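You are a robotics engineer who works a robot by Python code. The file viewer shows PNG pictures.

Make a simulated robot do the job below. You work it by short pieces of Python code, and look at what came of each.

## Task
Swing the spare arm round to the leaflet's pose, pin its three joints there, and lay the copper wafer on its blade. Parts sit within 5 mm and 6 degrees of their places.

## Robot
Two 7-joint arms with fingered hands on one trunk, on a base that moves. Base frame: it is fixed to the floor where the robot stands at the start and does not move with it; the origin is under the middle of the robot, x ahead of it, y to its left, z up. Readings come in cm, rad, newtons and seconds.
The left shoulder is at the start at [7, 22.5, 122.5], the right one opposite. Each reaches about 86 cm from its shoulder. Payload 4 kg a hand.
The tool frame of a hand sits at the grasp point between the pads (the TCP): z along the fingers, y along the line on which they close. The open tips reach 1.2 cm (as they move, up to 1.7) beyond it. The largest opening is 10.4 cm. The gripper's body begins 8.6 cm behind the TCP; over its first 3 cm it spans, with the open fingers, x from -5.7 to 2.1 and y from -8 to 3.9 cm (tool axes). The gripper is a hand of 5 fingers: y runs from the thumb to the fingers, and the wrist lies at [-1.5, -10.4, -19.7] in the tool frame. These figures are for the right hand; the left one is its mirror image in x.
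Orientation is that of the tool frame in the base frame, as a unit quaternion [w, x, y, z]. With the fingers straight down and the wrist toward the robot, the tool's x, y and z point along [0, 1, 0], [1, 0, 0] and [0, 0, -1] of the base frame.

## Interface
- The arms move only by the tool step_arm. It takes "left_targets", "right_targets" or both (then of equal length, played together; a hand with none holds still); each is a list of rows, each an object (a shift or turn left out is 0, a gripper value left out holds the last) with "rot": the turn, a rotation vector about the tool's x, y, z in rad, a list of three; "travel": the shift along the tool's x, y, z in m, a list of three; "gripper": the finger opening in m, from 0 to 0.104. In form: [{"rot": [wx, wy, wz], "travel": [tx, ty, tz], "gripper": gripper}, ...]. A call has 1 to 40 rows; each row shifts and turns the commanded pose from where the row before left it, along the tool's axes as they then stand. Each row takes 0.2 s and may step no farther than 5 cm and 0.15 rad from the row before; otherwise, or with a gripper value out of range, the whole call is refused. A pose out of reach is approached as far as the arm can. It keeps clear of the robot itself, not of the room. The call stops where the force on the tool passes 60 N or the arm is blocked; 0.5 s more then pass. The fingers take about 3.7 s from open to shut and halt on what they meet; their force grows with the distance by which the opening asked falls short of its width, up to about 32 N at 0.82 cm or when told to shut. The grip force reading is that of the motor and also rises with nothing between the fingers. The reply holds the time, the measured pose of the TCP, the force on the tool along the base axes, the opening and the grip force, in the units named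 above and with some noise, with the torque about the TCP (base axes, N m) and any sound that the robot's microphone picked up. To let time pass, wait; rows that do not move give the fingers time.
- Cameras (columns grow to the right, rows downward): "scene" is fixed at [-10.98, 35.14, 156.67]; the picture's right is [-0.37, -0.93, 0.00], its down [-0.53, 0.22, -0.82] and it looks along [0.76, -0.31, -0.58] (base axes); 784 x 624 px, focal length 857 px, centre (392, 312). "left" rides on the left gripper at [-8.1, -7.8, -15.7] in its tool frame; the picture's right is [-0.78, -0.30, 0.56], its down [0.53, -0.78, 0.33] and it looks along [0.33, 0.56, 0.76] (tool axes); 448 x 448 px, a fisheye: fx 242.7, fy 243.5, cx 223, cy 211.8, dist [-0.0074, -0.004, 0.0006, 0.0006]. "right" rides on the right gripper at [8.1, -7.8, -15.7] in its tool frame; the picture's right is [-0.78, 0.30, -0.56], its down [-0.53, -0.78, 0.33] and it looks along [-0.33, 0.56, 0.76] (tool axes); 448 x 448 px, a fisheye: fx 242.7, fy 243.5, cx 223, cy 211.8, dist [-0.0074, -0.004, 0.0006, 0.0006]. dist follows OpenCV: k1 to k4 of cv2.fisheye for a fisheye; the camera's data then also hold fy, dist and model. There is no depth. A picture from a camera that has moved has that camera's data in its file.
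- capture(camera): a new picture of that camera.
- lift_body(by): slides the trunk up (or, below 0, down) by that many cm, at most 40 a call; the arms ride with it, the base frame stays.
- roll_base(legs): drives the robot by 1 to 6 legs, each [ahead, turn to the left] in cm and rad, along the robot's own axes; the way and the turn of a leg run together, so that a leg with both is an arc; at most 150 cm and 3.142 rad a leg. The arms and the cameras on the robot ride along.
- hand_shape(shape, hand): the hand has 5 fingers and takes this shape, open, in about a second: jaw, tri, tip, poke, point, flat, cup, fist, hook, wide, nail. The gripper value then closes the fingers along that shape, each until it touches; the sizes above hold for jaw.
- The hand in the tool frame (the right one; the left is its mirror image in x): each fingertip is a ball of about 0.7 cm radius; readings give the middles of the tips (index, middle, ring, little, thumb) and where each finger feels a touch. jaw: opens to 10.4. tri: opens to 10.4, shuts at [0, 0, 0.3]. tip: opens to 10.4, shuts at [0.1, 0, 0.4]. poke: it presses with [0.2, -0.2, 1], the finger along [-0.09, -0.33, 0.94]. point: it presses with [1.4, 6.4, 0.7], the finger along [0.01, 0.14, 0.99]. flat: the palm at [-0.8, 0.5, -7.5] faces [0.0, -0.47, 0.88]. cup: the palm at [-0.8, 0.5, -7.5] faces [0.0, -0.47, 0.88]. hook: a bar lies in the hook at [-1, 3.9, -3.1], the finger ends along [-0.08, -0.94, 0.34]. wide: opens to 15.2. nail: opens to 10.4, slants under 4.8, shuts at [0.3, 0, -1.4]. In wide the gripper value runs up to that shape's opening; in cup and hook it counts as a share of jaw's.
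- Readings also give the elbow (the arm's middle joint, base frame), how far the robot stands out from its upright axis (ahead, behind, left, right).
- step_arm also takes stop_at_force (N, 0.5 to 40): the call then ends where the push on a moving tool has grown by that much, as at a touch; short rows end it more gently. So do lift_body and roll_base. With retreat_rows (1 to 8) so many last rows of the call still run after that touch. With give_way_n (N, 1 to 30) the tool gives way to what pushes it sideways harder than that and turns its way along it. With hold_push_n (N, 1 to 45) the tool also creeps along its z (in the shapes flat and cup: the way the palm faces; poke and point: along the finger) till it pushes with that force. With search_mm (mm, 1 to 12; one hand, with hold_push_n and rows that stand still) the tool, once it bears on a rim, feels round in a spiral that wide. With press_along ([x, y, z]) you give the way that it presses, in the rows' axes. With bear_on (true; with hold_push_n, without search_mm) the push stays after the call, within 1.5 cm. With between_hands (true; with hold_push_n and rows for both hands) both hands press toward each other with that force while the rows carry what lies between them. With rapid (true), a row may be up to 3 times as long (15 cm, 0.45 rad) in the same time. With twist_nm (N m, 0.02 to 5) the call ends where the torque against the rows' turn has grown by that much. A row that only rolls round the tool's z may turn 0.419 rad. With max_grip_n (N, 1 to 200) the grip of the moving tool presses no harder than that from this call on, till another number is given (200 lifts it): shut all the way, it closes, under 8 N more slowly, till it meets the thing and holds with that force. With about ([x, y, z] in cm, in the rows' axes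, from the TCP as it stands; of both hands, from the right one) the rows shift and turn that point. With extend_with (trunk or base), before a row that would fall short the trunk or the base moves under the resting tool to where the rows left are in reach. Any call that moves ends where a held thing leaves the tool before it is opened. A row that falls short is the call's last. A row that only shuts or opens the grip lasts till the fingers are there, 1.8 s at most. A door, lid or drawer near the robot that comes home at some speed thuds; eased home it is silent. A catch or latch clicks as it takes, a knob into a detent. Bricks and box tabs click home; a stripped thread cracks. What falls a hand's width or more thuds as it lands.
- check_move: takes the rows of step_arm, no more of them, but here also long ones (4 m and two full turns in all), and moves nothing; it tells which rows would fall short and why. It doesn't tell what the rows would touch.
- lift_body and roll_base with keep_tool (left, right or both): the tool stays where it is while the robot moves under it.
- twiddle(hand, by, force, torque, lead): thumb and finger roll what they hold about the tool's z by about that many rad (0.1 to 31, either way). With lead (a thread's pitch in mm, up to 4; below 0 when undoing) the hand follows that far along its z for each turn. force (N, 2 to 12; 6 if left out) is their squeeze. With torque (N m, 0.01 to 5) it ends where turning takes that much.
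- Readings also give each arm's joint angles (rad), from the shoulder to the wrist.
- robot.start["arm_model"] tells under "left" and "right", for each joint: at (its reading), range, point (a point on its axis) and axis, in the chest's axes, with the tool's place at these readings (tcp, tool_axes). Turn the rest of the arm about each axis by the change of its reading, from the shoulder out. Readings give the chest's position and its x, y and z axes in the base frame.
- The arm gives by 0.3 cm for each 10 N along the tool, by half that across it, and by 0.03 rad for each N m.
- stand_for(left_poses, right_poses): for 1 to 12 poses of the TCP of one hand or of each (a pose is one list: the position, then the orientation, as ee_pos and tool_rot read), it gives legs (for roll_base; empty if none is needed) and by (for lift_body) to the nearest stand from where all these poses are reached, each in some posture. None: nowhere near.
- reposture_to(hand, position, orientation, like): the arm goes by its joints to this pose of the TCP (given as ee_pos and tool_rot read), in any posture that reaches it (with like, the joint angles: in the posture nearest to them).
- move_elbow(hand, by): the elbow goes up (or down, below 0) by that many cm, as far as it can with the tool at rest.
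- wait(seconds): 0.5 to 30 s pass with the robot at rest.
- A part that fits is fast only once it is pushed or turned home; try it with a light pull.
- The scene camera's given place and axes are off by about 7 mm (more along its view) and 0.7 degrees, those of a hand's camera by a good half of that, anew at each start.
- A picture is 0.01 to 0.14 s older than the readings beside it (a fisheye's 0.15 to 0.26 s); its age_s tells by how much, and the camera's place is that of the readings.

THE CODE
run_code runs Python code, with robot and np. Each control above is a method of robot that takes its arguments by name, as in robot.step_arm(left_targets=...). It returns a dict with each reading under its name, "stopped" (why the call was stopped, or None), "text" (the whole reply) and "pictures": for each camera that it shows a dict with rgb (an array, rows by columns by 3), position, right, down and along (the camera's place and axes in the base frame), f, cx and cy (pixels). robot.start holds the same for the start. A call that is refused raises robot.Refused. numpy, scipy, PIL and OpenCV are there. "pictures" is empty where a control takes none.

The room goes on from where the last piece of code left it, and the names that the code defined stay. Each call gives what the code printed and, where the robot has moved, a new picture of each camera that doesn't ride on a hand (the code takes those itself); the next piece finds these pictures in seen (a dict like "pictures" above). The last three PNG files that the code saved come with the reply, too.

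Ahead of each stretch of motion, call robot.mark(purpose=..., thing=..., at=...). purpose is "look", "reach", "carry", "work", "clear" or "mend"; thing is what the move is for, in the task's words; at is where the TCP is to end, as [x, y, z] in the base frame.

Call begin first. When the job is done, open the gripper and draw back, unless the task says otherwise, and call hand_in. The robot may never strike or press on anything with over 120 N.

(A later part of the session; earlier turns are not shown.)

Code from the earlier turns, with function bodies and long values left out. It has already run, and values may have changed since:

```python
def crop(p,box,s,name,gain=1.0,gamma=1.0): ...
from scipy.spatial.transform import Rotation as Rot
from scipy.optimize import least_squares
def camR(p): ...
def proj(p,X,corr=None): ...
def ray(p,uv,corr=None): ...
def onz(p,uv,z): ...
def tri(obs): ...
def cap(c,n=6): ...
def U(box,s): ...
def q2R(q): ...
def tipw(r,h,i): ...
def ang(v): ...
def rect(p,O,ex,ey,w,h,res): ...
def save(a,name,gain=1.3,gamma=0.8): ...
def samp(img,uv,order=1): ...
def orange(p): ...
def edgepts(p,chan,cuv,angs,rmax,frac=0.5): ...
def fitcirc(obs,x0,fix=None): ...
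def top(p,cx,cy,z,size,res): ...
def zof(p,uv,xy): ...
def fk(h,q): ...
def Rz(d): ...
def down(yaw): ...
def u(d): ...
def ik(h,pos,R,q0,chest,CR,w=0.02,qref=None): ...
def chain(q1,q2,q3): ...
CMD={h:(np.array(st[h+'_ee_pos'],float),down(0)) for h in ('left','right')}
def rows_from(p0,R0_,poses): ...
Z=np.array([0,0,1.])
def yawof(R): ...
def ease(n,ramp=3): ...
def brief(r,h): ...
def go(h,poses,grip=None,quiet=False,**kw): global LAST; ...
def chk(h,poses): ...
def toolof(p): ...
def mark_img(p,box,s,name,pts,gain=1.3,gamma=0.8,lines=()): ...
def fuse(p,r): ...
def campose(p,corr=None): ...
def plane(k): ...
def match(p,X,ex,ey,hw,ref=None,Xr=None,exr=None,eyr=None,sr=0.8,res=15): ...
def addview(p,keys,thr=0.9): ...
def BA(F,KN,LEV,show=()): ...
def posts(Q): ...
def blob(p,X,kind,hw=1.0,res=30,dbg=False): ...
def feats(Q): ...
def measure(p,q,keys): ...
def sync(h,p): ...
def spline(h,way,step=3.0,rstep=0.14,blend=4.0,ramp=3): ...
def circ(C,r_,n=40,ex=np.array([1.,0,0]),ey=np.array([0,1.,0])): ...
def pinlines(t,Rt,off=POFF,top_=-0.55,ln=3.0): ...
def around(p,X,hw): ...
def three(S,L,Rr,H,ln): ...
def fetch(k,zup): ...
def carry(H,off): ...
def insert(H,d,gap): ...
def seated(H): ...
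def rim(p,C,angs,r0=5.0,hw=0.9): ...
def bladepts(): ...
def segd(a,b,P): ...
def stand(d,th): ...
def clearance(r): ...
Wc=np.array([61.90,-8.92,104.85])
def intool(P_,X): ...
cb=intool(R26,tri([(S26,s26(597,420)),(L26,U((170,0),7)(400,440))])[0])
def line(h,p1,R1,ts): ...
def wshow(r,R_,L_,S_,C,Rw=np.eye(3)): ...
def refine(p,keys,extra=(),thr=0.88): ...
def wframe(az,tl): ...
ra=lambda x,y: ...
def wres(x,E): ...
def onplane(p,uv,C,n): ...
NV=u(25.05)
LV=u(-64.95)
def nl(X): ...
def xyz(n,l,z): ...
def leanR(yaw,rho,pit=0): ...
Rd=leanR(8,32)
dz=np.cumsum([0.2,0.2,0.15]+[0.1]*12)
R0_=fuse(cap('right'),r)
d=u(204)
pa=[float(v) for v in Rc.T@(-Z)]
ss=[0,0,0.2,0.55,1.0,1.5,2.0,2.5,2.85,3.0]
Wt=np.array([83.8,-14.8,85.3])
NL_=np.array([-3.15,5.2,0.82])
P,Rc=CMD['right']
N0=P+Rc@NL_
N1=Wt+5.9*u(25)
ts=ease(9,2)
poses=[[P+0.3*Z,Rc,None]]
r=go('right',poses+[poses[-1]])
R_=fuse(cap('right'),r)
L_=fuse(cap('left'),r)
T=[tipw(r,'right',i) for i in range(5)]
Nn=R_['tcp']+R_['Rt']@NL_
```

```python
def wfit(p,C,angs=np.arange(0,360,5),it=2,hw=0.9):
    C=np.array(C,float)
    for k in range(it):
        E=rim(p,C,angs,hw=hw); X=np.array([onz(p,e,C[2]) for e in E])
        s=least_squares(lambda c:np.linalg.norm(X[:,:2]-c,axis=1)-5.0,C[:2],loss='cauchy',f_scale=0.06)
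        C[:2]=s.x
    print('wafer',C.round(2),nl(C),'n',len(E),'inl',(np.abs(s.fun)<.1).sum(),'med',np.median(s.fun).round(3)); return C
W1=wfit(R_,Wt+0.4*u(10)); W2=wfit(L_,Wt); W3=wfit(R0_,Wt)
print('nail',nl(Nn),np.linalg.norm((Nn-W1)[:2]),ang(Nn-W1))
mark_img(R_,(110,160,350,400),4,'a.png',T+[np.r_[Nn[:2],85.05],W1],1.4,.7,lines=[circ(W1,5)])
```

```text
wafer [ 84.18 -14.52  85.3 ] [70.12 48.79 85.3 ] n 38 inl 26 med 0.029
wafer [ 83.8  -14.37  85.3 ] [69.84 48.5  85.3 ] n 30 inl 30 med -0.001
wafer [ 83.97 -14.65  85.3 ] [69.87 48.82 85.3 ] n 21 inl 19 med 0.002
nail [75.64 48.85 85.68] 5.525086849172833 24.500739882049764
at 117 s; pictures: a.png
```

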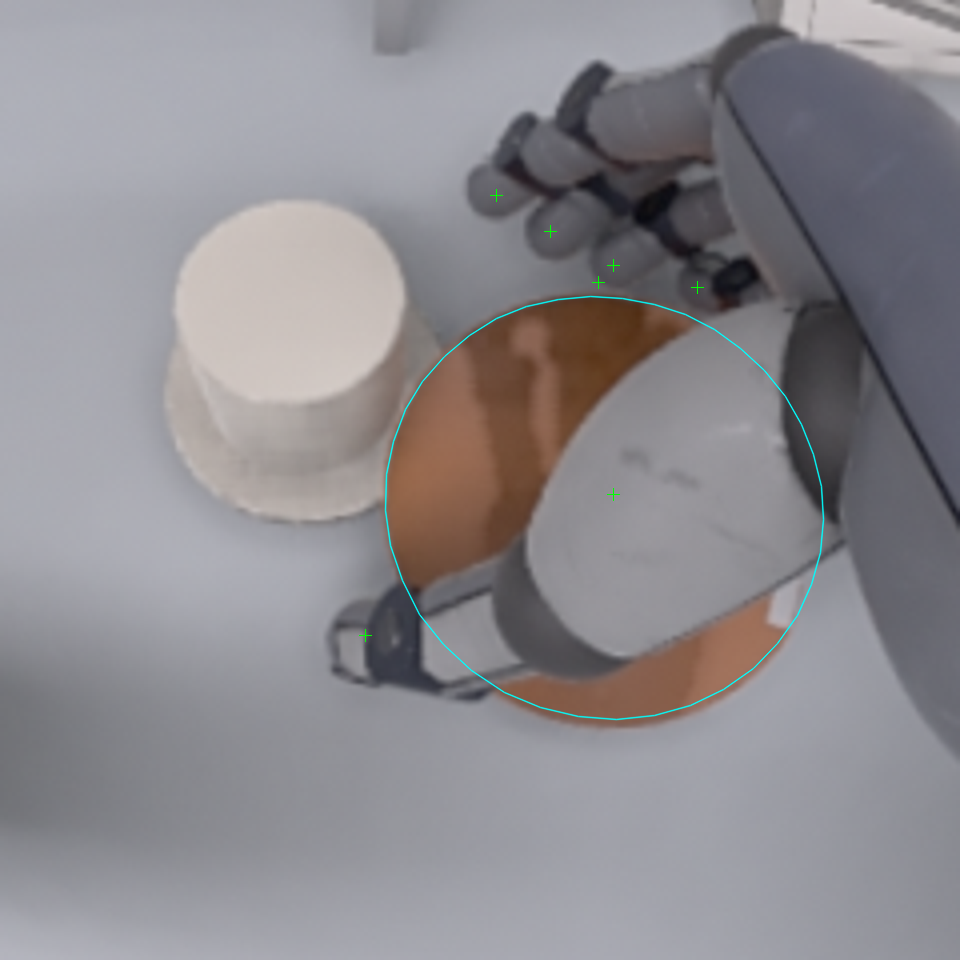

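```python
P,Rc=CMD['right']
poses=[[P+0.35*u(25)-0.05*Z,Rc,None],[P+0.65*u(25)-0.12*Z,Rc,None]]+[[P+0.65*u(25)-(0.12+0.1*k)*Z,Rc,None] for k in range(1,10)]
robot.mark(purpose='mend',thing='copper wafer',at=[float(v) for v in P+0.65*u(25)-0.7*Z])
r=go('right',poses,stop_at_force=1.5)
R_=fuse(cap('right'),r)
T=[tipw(r,'right',i) for i in range(5)]; print(nl(np.array(T)))
W1=wfit(R_,[84.0,-14.5,85.55])
mark_img(R_,(110,160,350,400),4,'a.png',T+[W1],1.4,.7,lines=[circ(W1,5)])
```

```text
t 119.7 stopped stopped in row 11 (right hand): the force on the tool changed by as much as was asked; the commanded pose now lies on the row's line, as far along as the tool got | pos [84.23, -10.22, 87.33] yaw 8.16 z [-0.074  0.522] | cmd [ 84.23 -10.22  87.33] 8.16
right_wrist_force: [-1.2, -0.8, 2.0]
right_torque: [-0.05, -0.1, -0.03]
right_width: 8.54
right_grip_force: 0.0
right_shape: wide
right_fingertips: [[0.54, 4.87, 0.34], [-1.09, 4.94, 0.37], [-2.7, 4.77, 0.01], [-4.21, 4.68, -1.41], [0.04, -4.98, 0.32]]
right_touch: [-, -, [-3.09, 5.15, 0.72], -, -]
right_joint angles: [0.764, 1.124, -1.033, 1.389, -1.632, 0.499, -2.632]
right_elbow: [49.83, -39.08, 111.9]
right joints allow a turn about the tool's z of: [2.269, 0.0]
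stopped in row 11 (right hand): the force on the tool changed by as much as was asked; the commanded pose now lies on the row's line, as far along as the tool got
[[76.83 45.73 87.33]
 [76.5  47.06 86.45]
 [75.88 48.5  85.9 ]
 [75.2  50.42 86.31]
 [67.27 43.28 87.07]]
wafer [ 83.78 -14.67  85.55] [69.69 48.76 85.55] n 39 inl 27 med 0.021
at 120 s; pictures: scene, a.png
```

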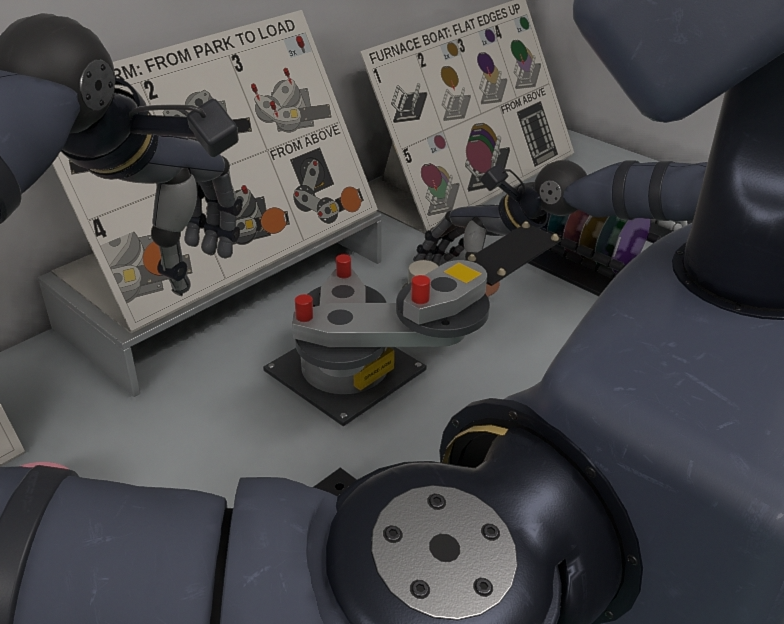

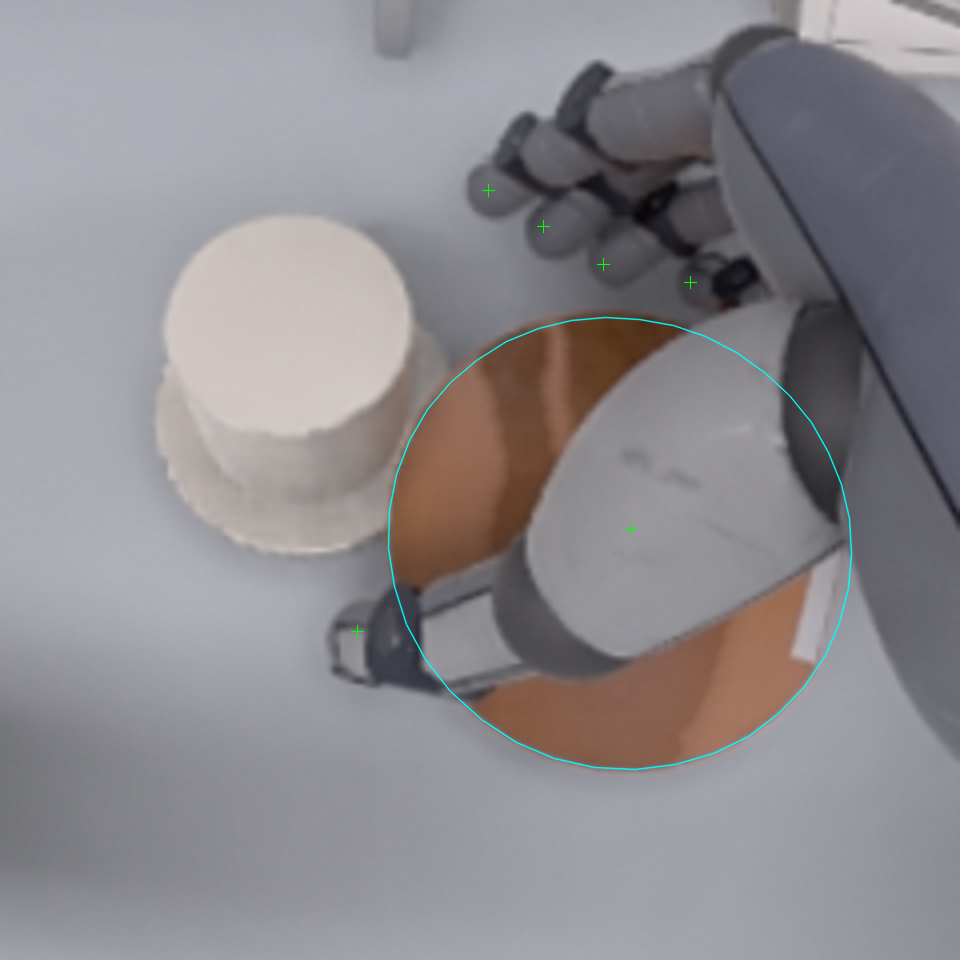

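```python
P,Rc=CMD['right']; pa=[float(v) for v in Rc.T@(-Z)]
ss=np.r_[np.cumsum([0.2,0.3,0.3,0.3,0.35,0.4,0.5,0.5,0.5,0.5,0.5,0.5,0.5,0.4,0.25]),6.0]
poses=[[P-s*NV+0.15*min(1,s/1.0)*LV,Rc,None] for s in ss]
robot.mark(purpose='mend',thing='copper wafer',at=[float(v) for v in poses[-1][0]])
r=go('right',poses,hold_push_n=2,press_along=pa,bear_on=True)
def dragshow(r,guess):
    global R_,L_,W1,T
    R_=fuse(cap('right'),r); L_=fuse(cap('left'),r)
    T=[R_['tcp']+R_['Rt']@np.array(t) for t in r['right_fingertips']]; print('ring',nl(T[2]),nl(tipw(r,'right',2)))
    W1=wfit(R_,guess); print('rel to ring',nl(W1-T[2]))
    mark_img(R_,(110,160,350,400),4,'a.png',T+[W1],1.4,.7,lines=[circ(W1,5)])
    mark_img(L_,around(L_,W1+8*Z,80),6,'b.png',T,1.3,.7,lines=[circ(W1,5)])
dragshow(r,xyz(65.1,48.76,85.4))
```

```text
t 123.2 stopped None | pos [78.85, -13.1, 87.32] yaw 8.16 z [-0.074  0.522] | cmd [ 78.85 -13.1   87.32] 8.16
right_wrist_force: [0.0, 0.0, 3.3]
right_still pressing with: 2
right_torque: [-0.03, -0.18, -0.01]
right_width: 8.54
right_grip_force: 0.0
right_shape: wide
right_fingertips: [[0.54, 4.87, 0.34], [-1.09, 4.94, 0.37], [-2.78, 4.93, 0.03], [-4.21, 4.68, -1.41], [0.04, -4.98, 0.32]]
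right_touch: [-, -, [-3.13, 5.2, 0.66], -, -]
right_joint angles: [0.646, 1.304, -1.049, 1.611, -1.684, 0.379, -2.505]
right_elbow: [46.4, -42.86, 114.77]
right joints allow a turn about the tool's z of: [0.0, 0.0]
ring [69.94 48.9  85.86] [69.92 48.93 85.83]
wafer [ 79.62 -16.82  85.4 ] [65.01 48.95 85.4 ] n 35 inl 32 med -0.003
rel to ring [-4.93  0.06 -0.46]
at 123 s; pictures: scene, a.png, b.png
```

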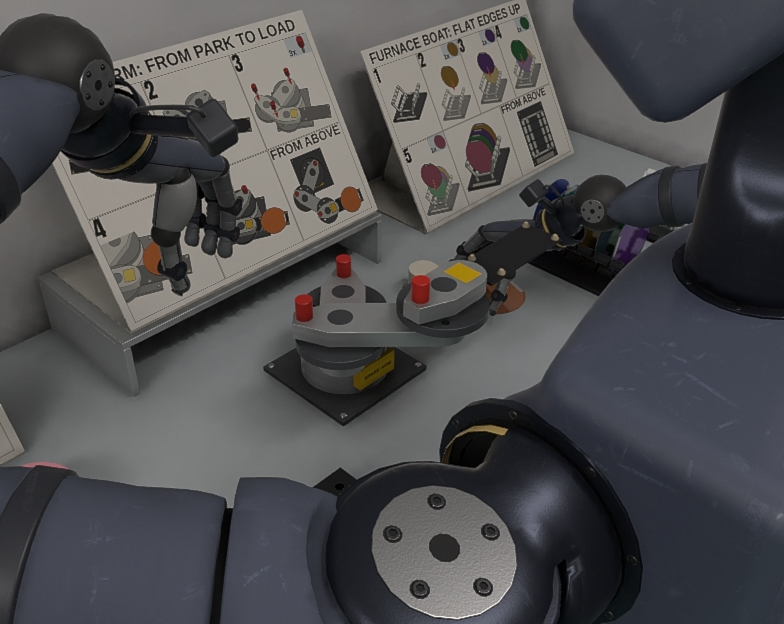

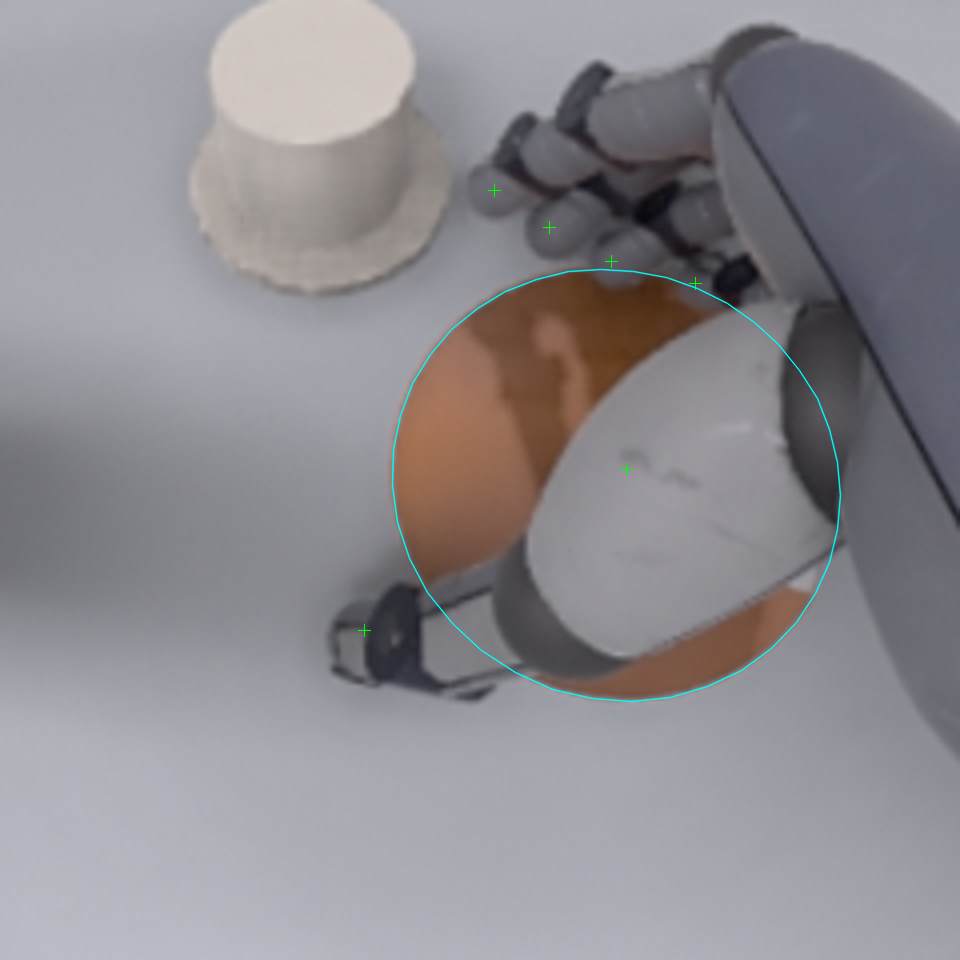

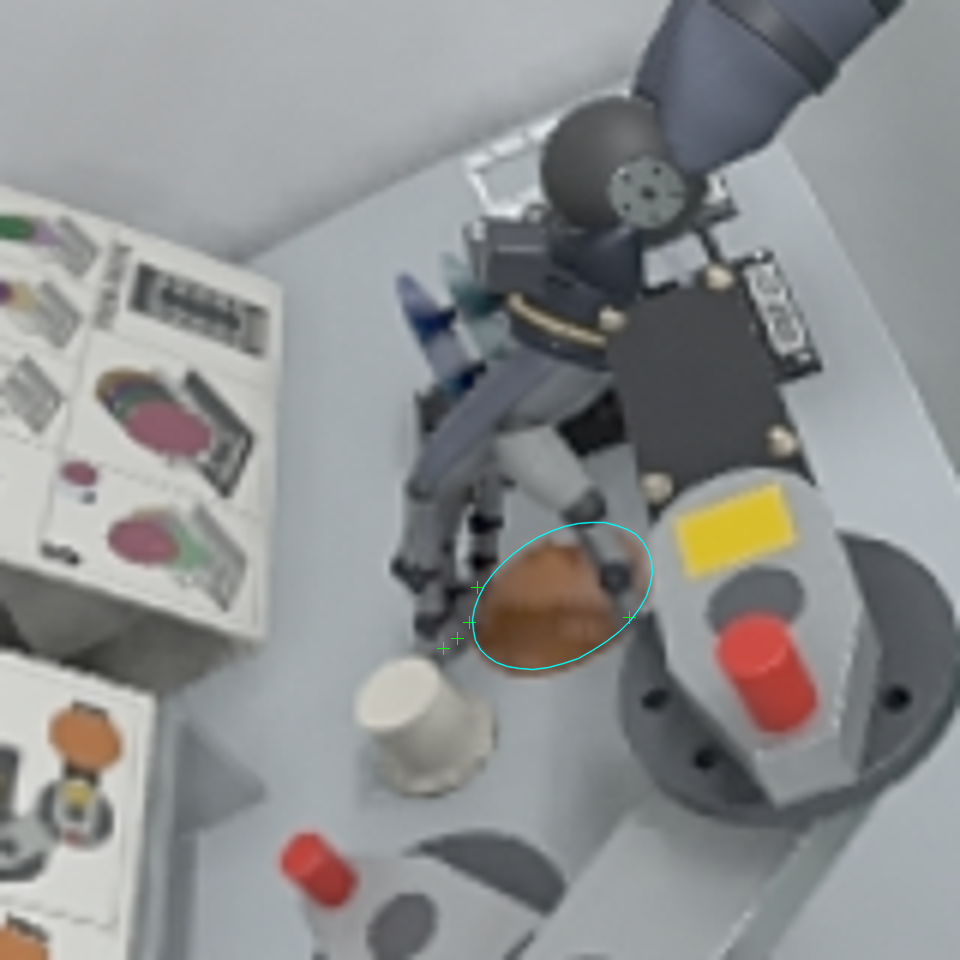

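```python
def sync(r):
    for h in ('left','right'): CMD[h]=(np.array(r[h+'_ee_pos'],float),q2R(r[h+'_tool_rot']))
P=CMD['right'][0]
robot.mark(purpose='mend',thing='copper wafer',at=[float(v) for v in P-10*u(22.9)])
r=robot.roll_base(legs=[[-10,0]],stop_at_force=8); LAST=r; sync(r); brief(r,'right'); print(r['robot x, y, heading'])
dragshow(r,W1-10*u(22.9))
```

```text
t 126.5 stopped None | pos [69.43, -17.17, 87.41] yaw 7.94 z [-0.069  0.522] | cmd [ 69.43 -17.17  87.41] 7.94
right_wrist_force: [-1.6, -0.3, 4.1]
right_torque: [-0.08, -0.19, -0.08]
right_width: 8.54
right_grip_force: 0.1
right_shape: wide
right_fingertips: [[0.54, 4.87, 0.34], [-1.09, 4.94, 0.37], [-2.72, 4.81, 0.07], [-4.21, 4.68, -1.41], [0.04, -4.98, 0.32]]
right_touch: [-, -, [-3.11, 5.04, 0.78], -, -]
right_joint angles: [0.646, 1.306, -1.049, 1.611, -1.691, 0.379, -2.498]
right_elbow: [37.17, -46.61, 114.78]
[3.77, -2.44, 0.395]
ring [59.69 48.6  85.83] [59.56 48.54 85.94]
wafer [ 70.23 -21.07  85.4 ] [54.7  48.83 85.4 ] n 36 inl 34 med 0.001
rel to ring [-4.99  0.22 -0.43]
at 127 s; pictures: scene, a.png, b.png
```

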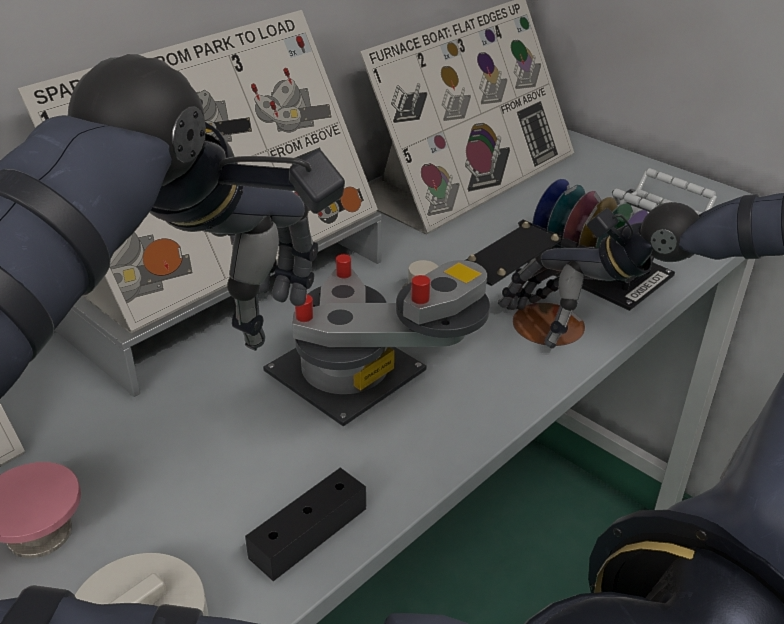

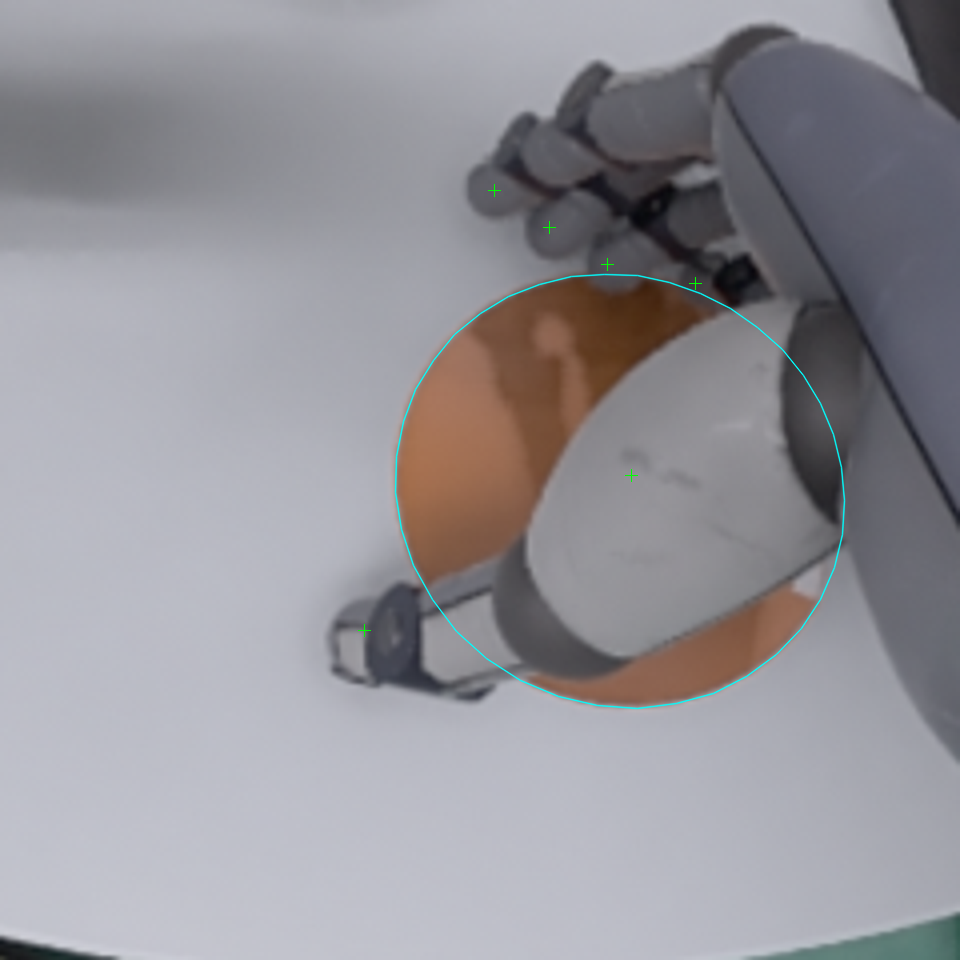

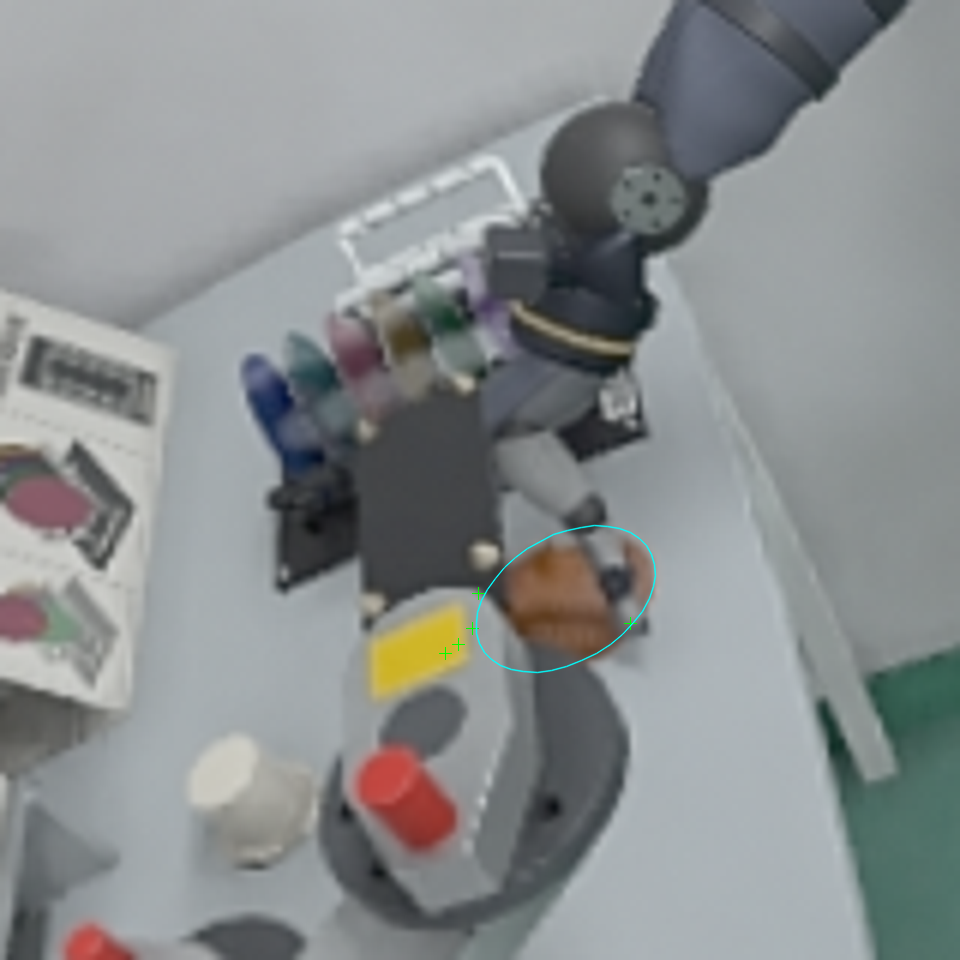

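```python
S_=cap('scene',10)
Ws=wfit(S_,W1)
def tv(p,n0,n1,l0,l1,z,res): return rect(p,xyz(n1,l0,z),LV,-NV,l1-l0,n1-n0,res)
a=np.hstack([tv(S_,40,62,40,58,85.2,30)*1.3,tv(R_,40,62,40,58,85.2,30)])
a=np.ascontiguousarray(a)
for n in range(40,62):
    y=int((62-n)*30); a[y-1:y,:(30 if n%5==0 else 12)]=[0,255,0]; a[y-1:y,540:540+(30 if n%5==0 else 12)]=[0,255,0]
save(a,'a.png',1.1,.8)
for p in (S_,R_):
    prof=tv(p,42,47,50,56,85.2,10).mean((1,2)); print(p['name'],[(round(47-(i+.5)/10,2),int(v)) for i,v in enumerate(prof) if 18<i<38])
crop(S_,(480,200,720,420),4,'b.png',1.5,.7);
```

```text
wafer [ 70.15 -20.76  85.4 ] [54.77 48.51 85.4 ] n 45 inl 38 med -0.03
scene [(45.05, 111), (44.95, 111), (44.85, 111), (44.75, 110), (44.65, 110), (44.55, 113), (44.45, 117), (44.35, 117), (44.25, 110), (44.15, 98), (44.05, 92), (43.95, 92), (43.85, 93), (43.75, 92), (43.65, 92), (43.55, 92), (43.45, 92), (43.35, 91), (43.25, 91)]
right [(45.05, 108), (44.95, 109), (44.85, 109), (44.75, 109), (44.65, 109), (44.55, 109), (44.45, 110), (44.35, 113), (44.25, 117), (44.15, 87), (44.05, 56), (43.95, 56), (43.85, 56), (43.75, 56), (43.65, 56), (43.55, 56), (43.45, 56), (43.35, 56), (43.25, 56)]
at 127 s; pictures: a.png, b.png
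```

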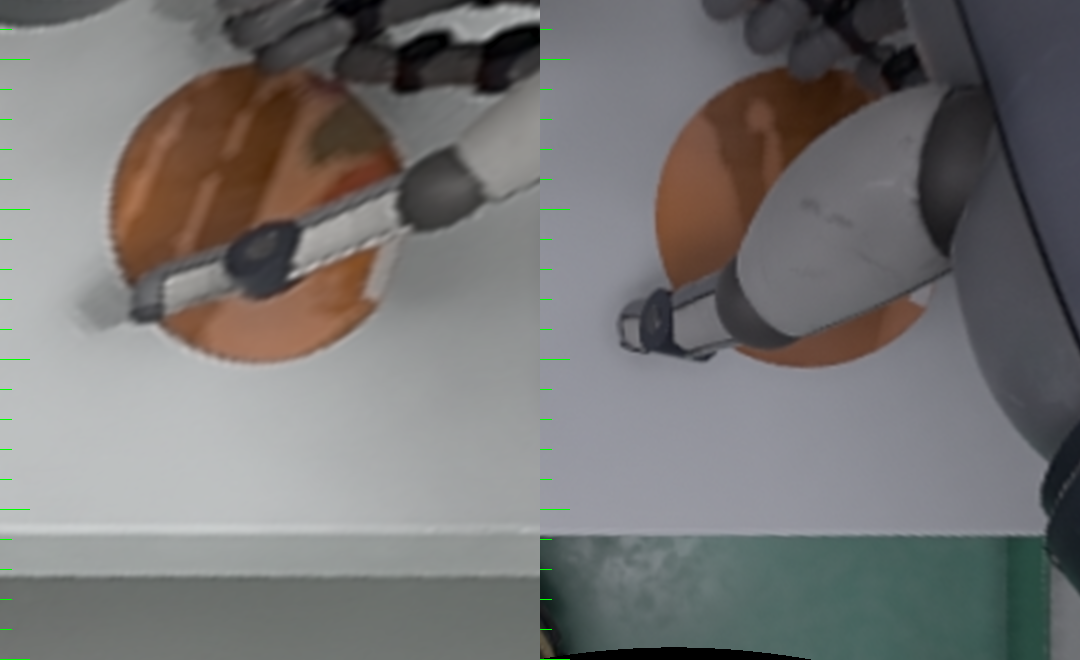

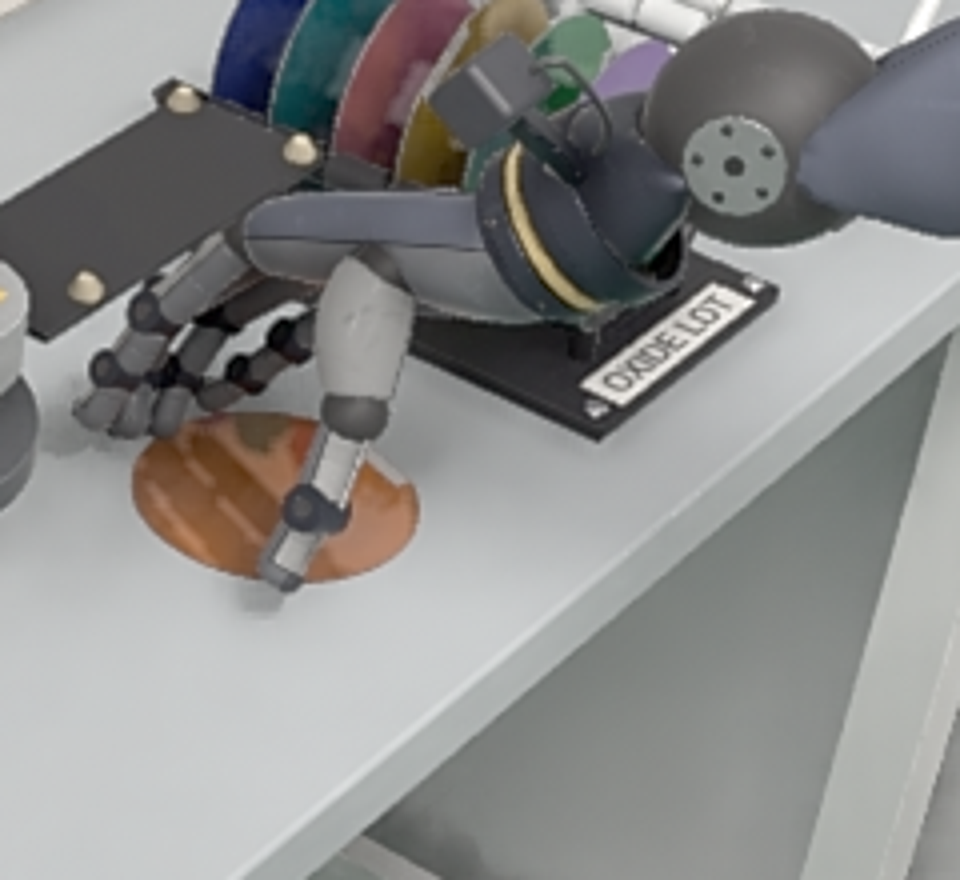

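```python
P=CMD['right'][0]
robot.mark(purpose='mend',thing='copper wafer',at=[float(v) for v in P-8.4*u(22.7)])
r=robot.roll_base(legs=[[-8.4,0]],stop_at_force=8); LAST=r; sync(r); print(r['text'])
dragshow(r,W1-8.5*u(22.9))
S_=cap('scene',10); Ws=wfit(S_,W1)
a=np.ascontiguousarray(np.hstack([tv(S_,38,56,40,58,85.3,30)*1.3,tv(R_,38,56,40,58,85.3,30)])); save(a,'c.png',1.1,.8)
```

```text
time: 129.2
left_ee_pos: [34.88, 20.26, 116.87]
left_tool_rot: [0.002, 0.915, 0.404, 0.001]
left_wrist_force: [0.7, 0.7, -0.2]
left_torque: [0.01, 0.0, -0.01]
left_width: 4.59
left_grip_force: 0.0
left_shape: jaw
left_fingertips: [[-0.68, 2.98, 0.46], [1.14, 3.06, 0.42], [2.77, 3.05, 0.02], [4.24, 3.3, -1.27], [0.09, -3.11, 0.4]]
left_joint angles: [1.775, 0.84, -1.36, 1.962, 1.82, -1.199, 0.04]
left_elbow: [5.85, 47.98, 127.36]
right_ee_pos: [61.81, -20.22, 87.22]
right_tool_rot: [-0.205, 0.631, 0.726, 0.18]
right_wrist_force: [-0.2, 0.4, 1.4]
right_torque: [-0.01, 0.01, -0.01]
right_width: 8.54
right_grip_force: 0.1
right_shape: wide
right_fingertips: [[0.54, 4.87, 0.34], [-1.09, 4.94, 0.37], [-2.72, 5.07, 0.03], [-4.36, 4.82, -1.44], [0.04, -4.98, 0.32]]
right_touch: [-, -, [-3.17, 5.21, 0.68], -, -]
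right_joint angles: [0.646, 1.306, -1.051, 1.613, -1.695, 0.379, -2.496]
right_elbow: [29.57, -49.89, 115.0]
trunk travel left (down, up): [-71.9, 22.1]
robot x, y, heading: [-4.52, -5.6, 0.396]
stands out: [61.8, 27.0, 52.7, 60.4]
chest position: [-4.31, -5.84, 122.45]
chest axes: [[0.9218, 0.3877, 0.0002], [-0.3877, 0.9218, 0.0001], [-0.0002, -0.0001, 1.0]]
ring [51.64 48.23 85.77] [51.61 48.18 85.78]
wafer [ 62.68 -24.59  85.4 ] [46.38 48.82 85.4 ] n 42 inl 37 med -0.019
rel to ring [-5.27  0.6  -0.37]
wafer [ 62.66 -24.24  85.4 ] [46.5  48.49 85.4 ] n 55 inl 49 med -0.027
at 129 s; pictures: scene, a.png, b.png, c.png
```

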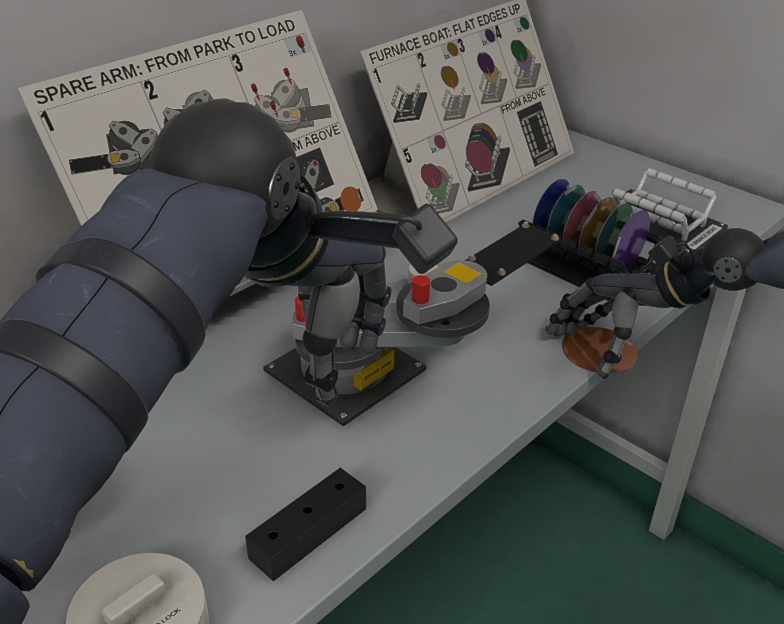

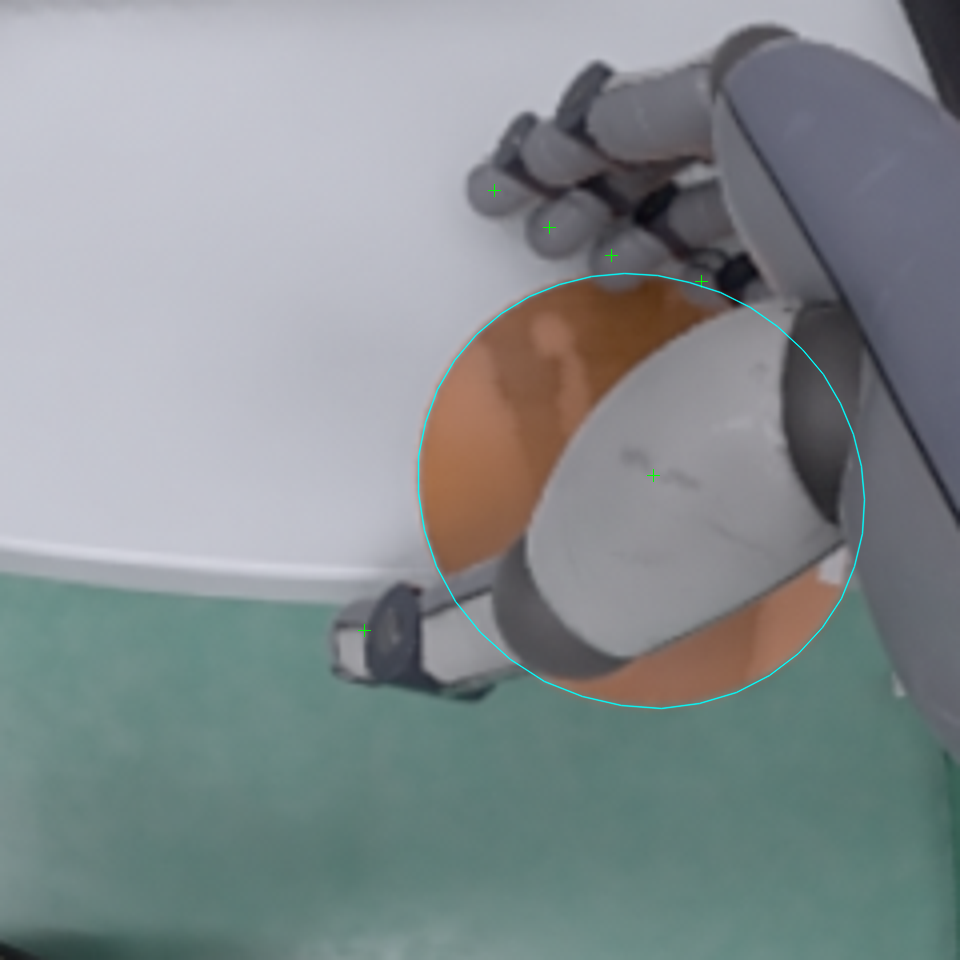

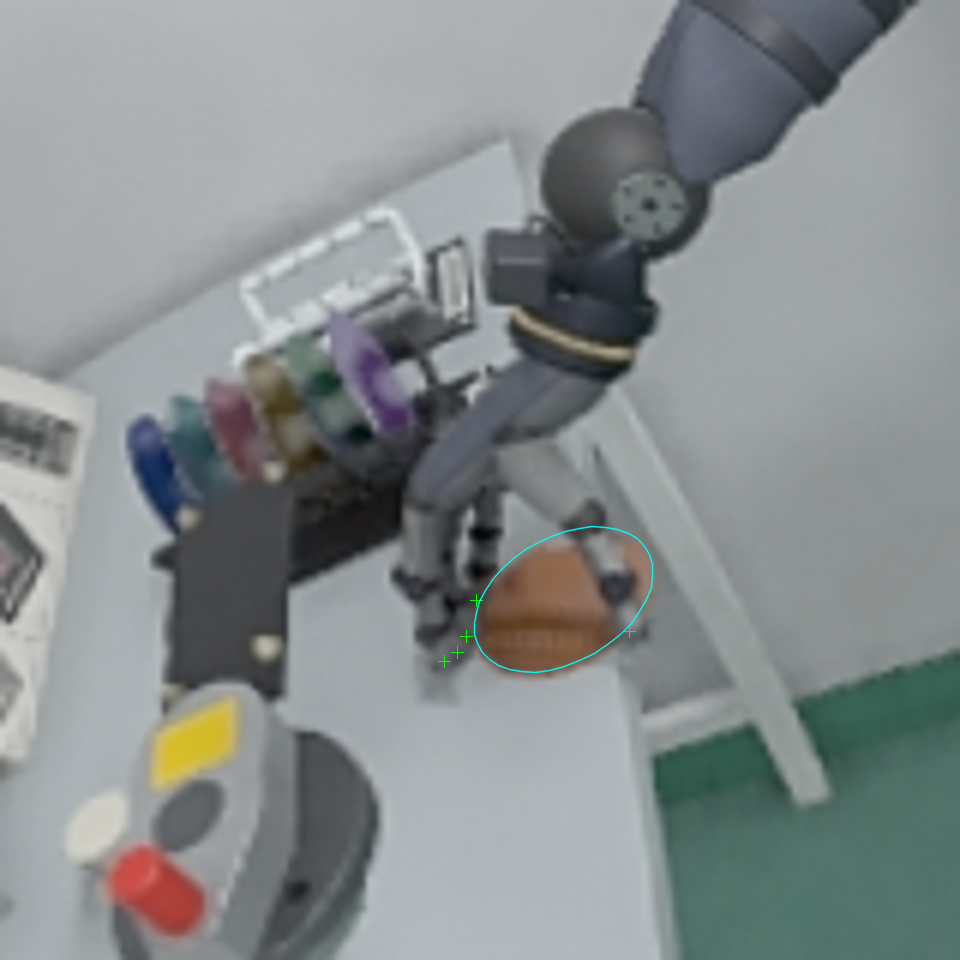

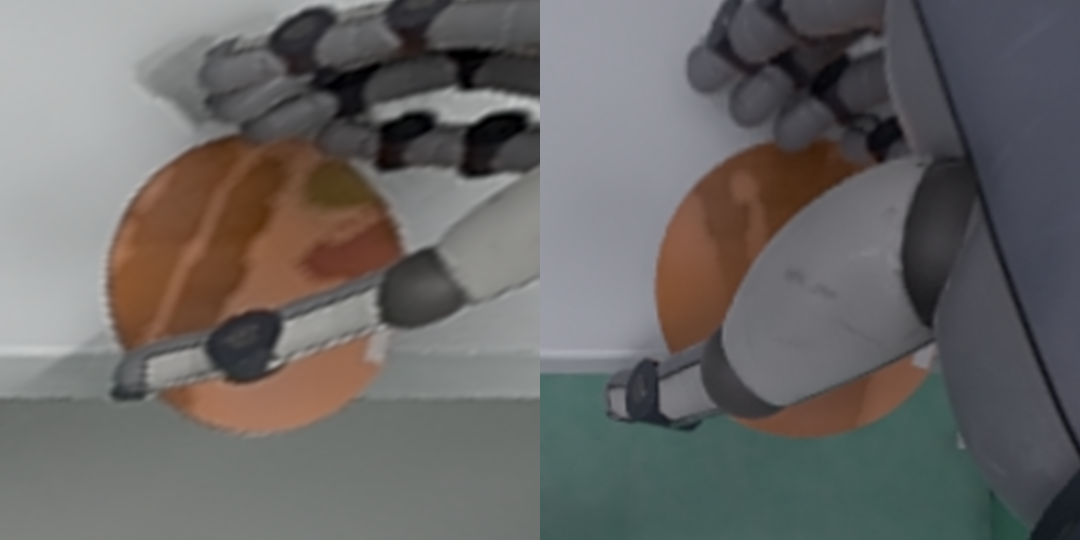

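```python
r=LAST
chest=np.array(r['chest position']); CR=np.array(r['chest axes']).T; q0=np.array(r['right_joint angles'])
def RA(az,pit=0): 
    R=np.stack([u(az-90),-Z,u(az)],1); return R@Rot.from_rotvec(np.radians(pit)*np.array([1.,0,0])).as_matrix()
print(np.linalg.det(RA(9)),RA(9,5)[:,2])
Wg=xyz(45.8,48.7,85.25); off=np.array([-0.25,0,4.1])
Pg=Wg-RA(9)@off
P,Rc=CMD['right']; P=P+4*Z
rv=Rot.from_matrix(Rc.T@RA(9)).as_rotvec(); print('rv',rv,np.linalg.norm(rv))
q=q0
for t in np.linspace(0,1,11):
    p_=P+(Pg-3*u(9)-P)*t; R=Rc@Rot.from_rotvec(rv*t).as_matrix()
    q,e,pts=ik('right',p_,R,q,chest,CR); print(round(t,1),round(e,2),q.round(2),'wr',nl(pts[5]),'el',nl(pts[3]),'cam',nl(p_+R@cb))
Pb=np.r_[Wc[:2],104.8]-RA(25.5)@off
for p_,R in [(Pg,RA(9)),((Pg+Pb)/2+5*Z,RA(17)),(Pb+2*Z,RA(25.5)),(Pb,RA(25.5)),(Pb-4*NV,RA(25.5))]:
    q,e,pts=ik('right',p_,R,q,chest,CR); print(round(e,2),q.round(2),'wr',nl(pts[5]),'el',nl(pts[3]),'sh-wr',np.linalg.norm(pts[5]-pts[1]).round(1))
print(nl(pts[1]),nl(CMD['left'][0]),nl(CMD['left'][0]+CMD['left'][1]@(cb*[-1,1,1])))
```

```text
1.0000000000000002 [0.98392989 0.15583918 0.08715574]
rv [-0.52317418  1.89537363  1.91015578] 2.7413222231605423
0.0 0.0 [ 0.7   1.35 -1.02  1.68 -1.7   0.46 -2.45] wr [ 33.99  52.53 107.19] el [  4.89  58.32 116.4 ] cam [ 38.54  43.39 111.03]
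0.1 0.0 [ 0.61  1.4  -1.03  1.7  -1.73  0.3  -2.16] wr [ 31.53  53.08 104.93] el [  3.48  58.64 117.06] cam [ 37.64  45.88 110.41]
0.2 0.01 [ 0.4   1.42 -0.9   1.74 -2.    0.17 -1.65] wr [ 29.09  53.   102.66] el [  2.11  58.75 116.94] cam [ 36.31  48.28 109.35]
0.3 0.01 [-0.16  1.31 -0.31  1.78 -2.28  0.21 -1.26] wr [ 26.78  52.29 100.52] el [ -1.1   57.91 113.02] cam [ 34.6   50.41 107.88]
0.4 0.0 [-0.35  1.1  -0.04  1.82 -2.37  0.3  -1.11] wr [24.69 51.05 98.62] el [ -4.71  55.46 107.64] cam [ 32.58  52.14 106.08]
0.5 0.0 [-0.4   0.88  0.1   1.86 -2.45  0.4  -0.97] wr [22.93 49.38 97.06] el [ -7.56  51.62 102.56] cam [ 30.32  53.37 104.03]
0.6 0.0 [-0.41  0.68  0.2   1.9  -2.53  0.5  -0.83] wr [21.57 47.42 95.9 ] el [-9.4  46.83 98.25] cam [ 27.93  54.01 101.83]
0.7 0.0 [-0.39  0.48  0.27  1.95 -2.61  0.6  -0.69] wr [20.65 45.34 95.2 ] el [-10.18  41.53  94.87] cam [25.54 54.03 99.62]
0.8 0.0 [-0.36  0.3   0.33  1.99 -2.7   0.7  -0.54] wr [20.16 43.31 94.95] el [-9.96 36.14 92.43] cam [23.25 53.46 97.51]
0.9 0.0 [-0.32  0.13  0.39  2.02 -2.78  0.8  -0.38] wr [20.09 41.51 95.14] el [-8.84 31.01 90.88] cam [21.16 52.36 95.61]
1.0 0.0 [-0.26 -0.01  0.45  2.06 -2.86  0.91 -0.22] wr [20.36 40.08 95.71] el [-6.97 26.44 90.08] cam [19.38 50.82 94.02]
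0.02 [-0.09 -0.12  0.56  1.98 -2.86  0.97 -0.41] wr [23.24 40.93 95.7 ] el [-1.51 23.18 89.56] sh-wr 38.5
0.01 [ 0.    0.32  0.2   2.28 -2.86  1.38  0.14] wr [ 25.67  36.95 110.48] el [ 1.28 37.05 91.25] sh-wr 30.5
0.0 [ 0.27  0.32  0.06  2.29 -2.82  1.62  0.14] wr [ 28.47  33.22 117.26] el [ 9.65 37.07 92.84] sh-wr 30.0
0.0 [ 0.21  0.31  0.06  2.28 -2.83  1.55  0.13] wr [ 28.47  33.22 115.26] el [ 7.94 36.74 92.2 ] sh-wr 30.4
0.0 [ 0.11  0.32  0.11  2.41 -2.81  1.58  0.13] wr [ 24.47  33.22 115.26] el [ 4.71 36.91 91.56] sh-wr 26.7
[ -0.28  26.23 122.46] [ 40.18  -3.59 116.87] [ 28.38  -8.26 134.53]
at 129 s; pictures: none, as the robot has not moved
```

```python
P,Rc=CMD['right']; pa=[float(v) for v in Rc.T@(-Z)]
poses=[[P-s*NV,Rc,None] for s in (0.15,0.35,0.52,0.62)]
robot.mark(purpose='mend',thing='copper wafer',at=[float(v) for v in poses[-1][0]])
r=go('right',poses,hold_push_n=1.5,press_along=pa)
S_=cap('scene',6); Ws=wfit(S_,xyz(45.9,48.5,85.3))
P,Rc=CMD['right']
poses=[[P+a_*NV+b_*Z,Rc,None] for a_,b_ in ((0.3,0.03),(0.6,0.1),(0.85,0.45),(0.95,1.2),(0.9,2.3),(0.6,3.3),(0.3,3.8))]
robot.mark(purpose='mend',thing='copper wafer',at=[float(v) for v in poses[-1][0]])
r=go('right',poses)
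r=robot.hand_shape(shape='tri',hand='right'); LAST=r; brief(r,'right')
R_=fuse(cap('right'),r); S_=cap('scene',10); Ws=wfit(S_,xyz(45.9,48.5,85.3)); W1=wfit(R_,Ws)
a=np.ascontiguousarray(np.hstack([tv(S_,38,56,40,58,85.3,30)*1.3,tv(R_,38,56,40,58,85.3,30)])); save(a,'a.png',1.1,.8)
crop(S_,(500,200,740,420),4,'b.png',1.5,.7); crop(R_,(110,160,350,400),4,'c.png',1.4,.7);
```

```text
t 130.5 stopped None | pos [61.39, -20.61, 87.12] yaw 8.23 z [-0.069  0.52 ] | cmd [ 61.39 -20.61  87.12] 8.23
right_wrist_force: [0.9, 0.9, 2.7]
right_torque: [-0.03, -0.13, 0.06]
right_width: 8.54
right_grip_force: 0.1
right_shape: wide
right_fingertips: [[0.54, 4.87, 0.34], [-1.09, 4.94, 0.37], [-2.72, 5.07, 0.03], [-4.31, 4.8, -1.4], [0.04, -4.98, 0.32]]
right_touch: [-, -, [-3.11, 5.3, 0.71], -, -]
right_joint angles: [0.632, 1.325, -1.052, 1.632, -1.702, 0.358, -2.485]
right_elbow: [29.2, -50.31, 115.39]
right joints allow a turn about the tool's z of: [0.0, 0.0]
wafer [ 62.43 -24.5   85.3 ] [46.18 48.63 85.3 ] n 54 inl 47 med -0.023
t 132.3 stopped None | pos [61.67, -20.39, 90.89] yaw 8.05 z [-0.071  0.523] | cmd [ 61.66 -20.48  90.92] 8.23
right_wrist_force: [-0.3, -0.2, -0.4]
right_torque: [-0.03, 0.02, -0.02]
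right_width: 8.54
right_grip_force: 0.1
right_shape: wide
right_fingertips: [[0.54, 4.87, 0.34], [-1.09, 4.94, 0.37], [-2.8, 4.89, 0.01], [-4.31, 4.8, -1.4], [0.04, -4.98, 0.32]]
right_joint angles: [0.679, 1.365, -1.019, 1.684, -1.696, 0.442, -2.449]
right_elbow: [29.01, -50.79, 116.78]
right joints allow a turn about the tool's z of: [3.142, 0.0]
t 133.2 stopped None | pos [61.69, -20.42, 90.85] yaw 8.05 z [-0.071  0.523] | cmd [ 61.66 -20.48  90.92] 8.23
right_wrist_force: [0.2, -1.0, 0.3]
right_torque: [0.0, -0.01, 0.02]
right_width: 9.75
right_grip_force: 0.1
right_shape: tri
right_fingertips: [[0.82, 5.72, 0.34], [-0.91, 5.94, 0.37], [-2.47, -0.71, -4.98], [-3.6, -0.95, -5.63], [0.03, -5.87, 0.18]]
right_joint angles: [0.679, 1.365, -1.019, 1.684, -1.695, 0.442, -2.45]
right_elbow: [29.01, -50.79, 116.78]
wafer [ 62.44 -24.49  85.3 ] [46.19 48.63 85.3 ] n 64 inl 62 med -0.001
wafer [ 62.5  -24.78  85.3 ] [46.13 48.91 85.3 ] n 40 inl 40 med 0.018
at 141 s; pictures: scene, a.png, b.png, c.png
```

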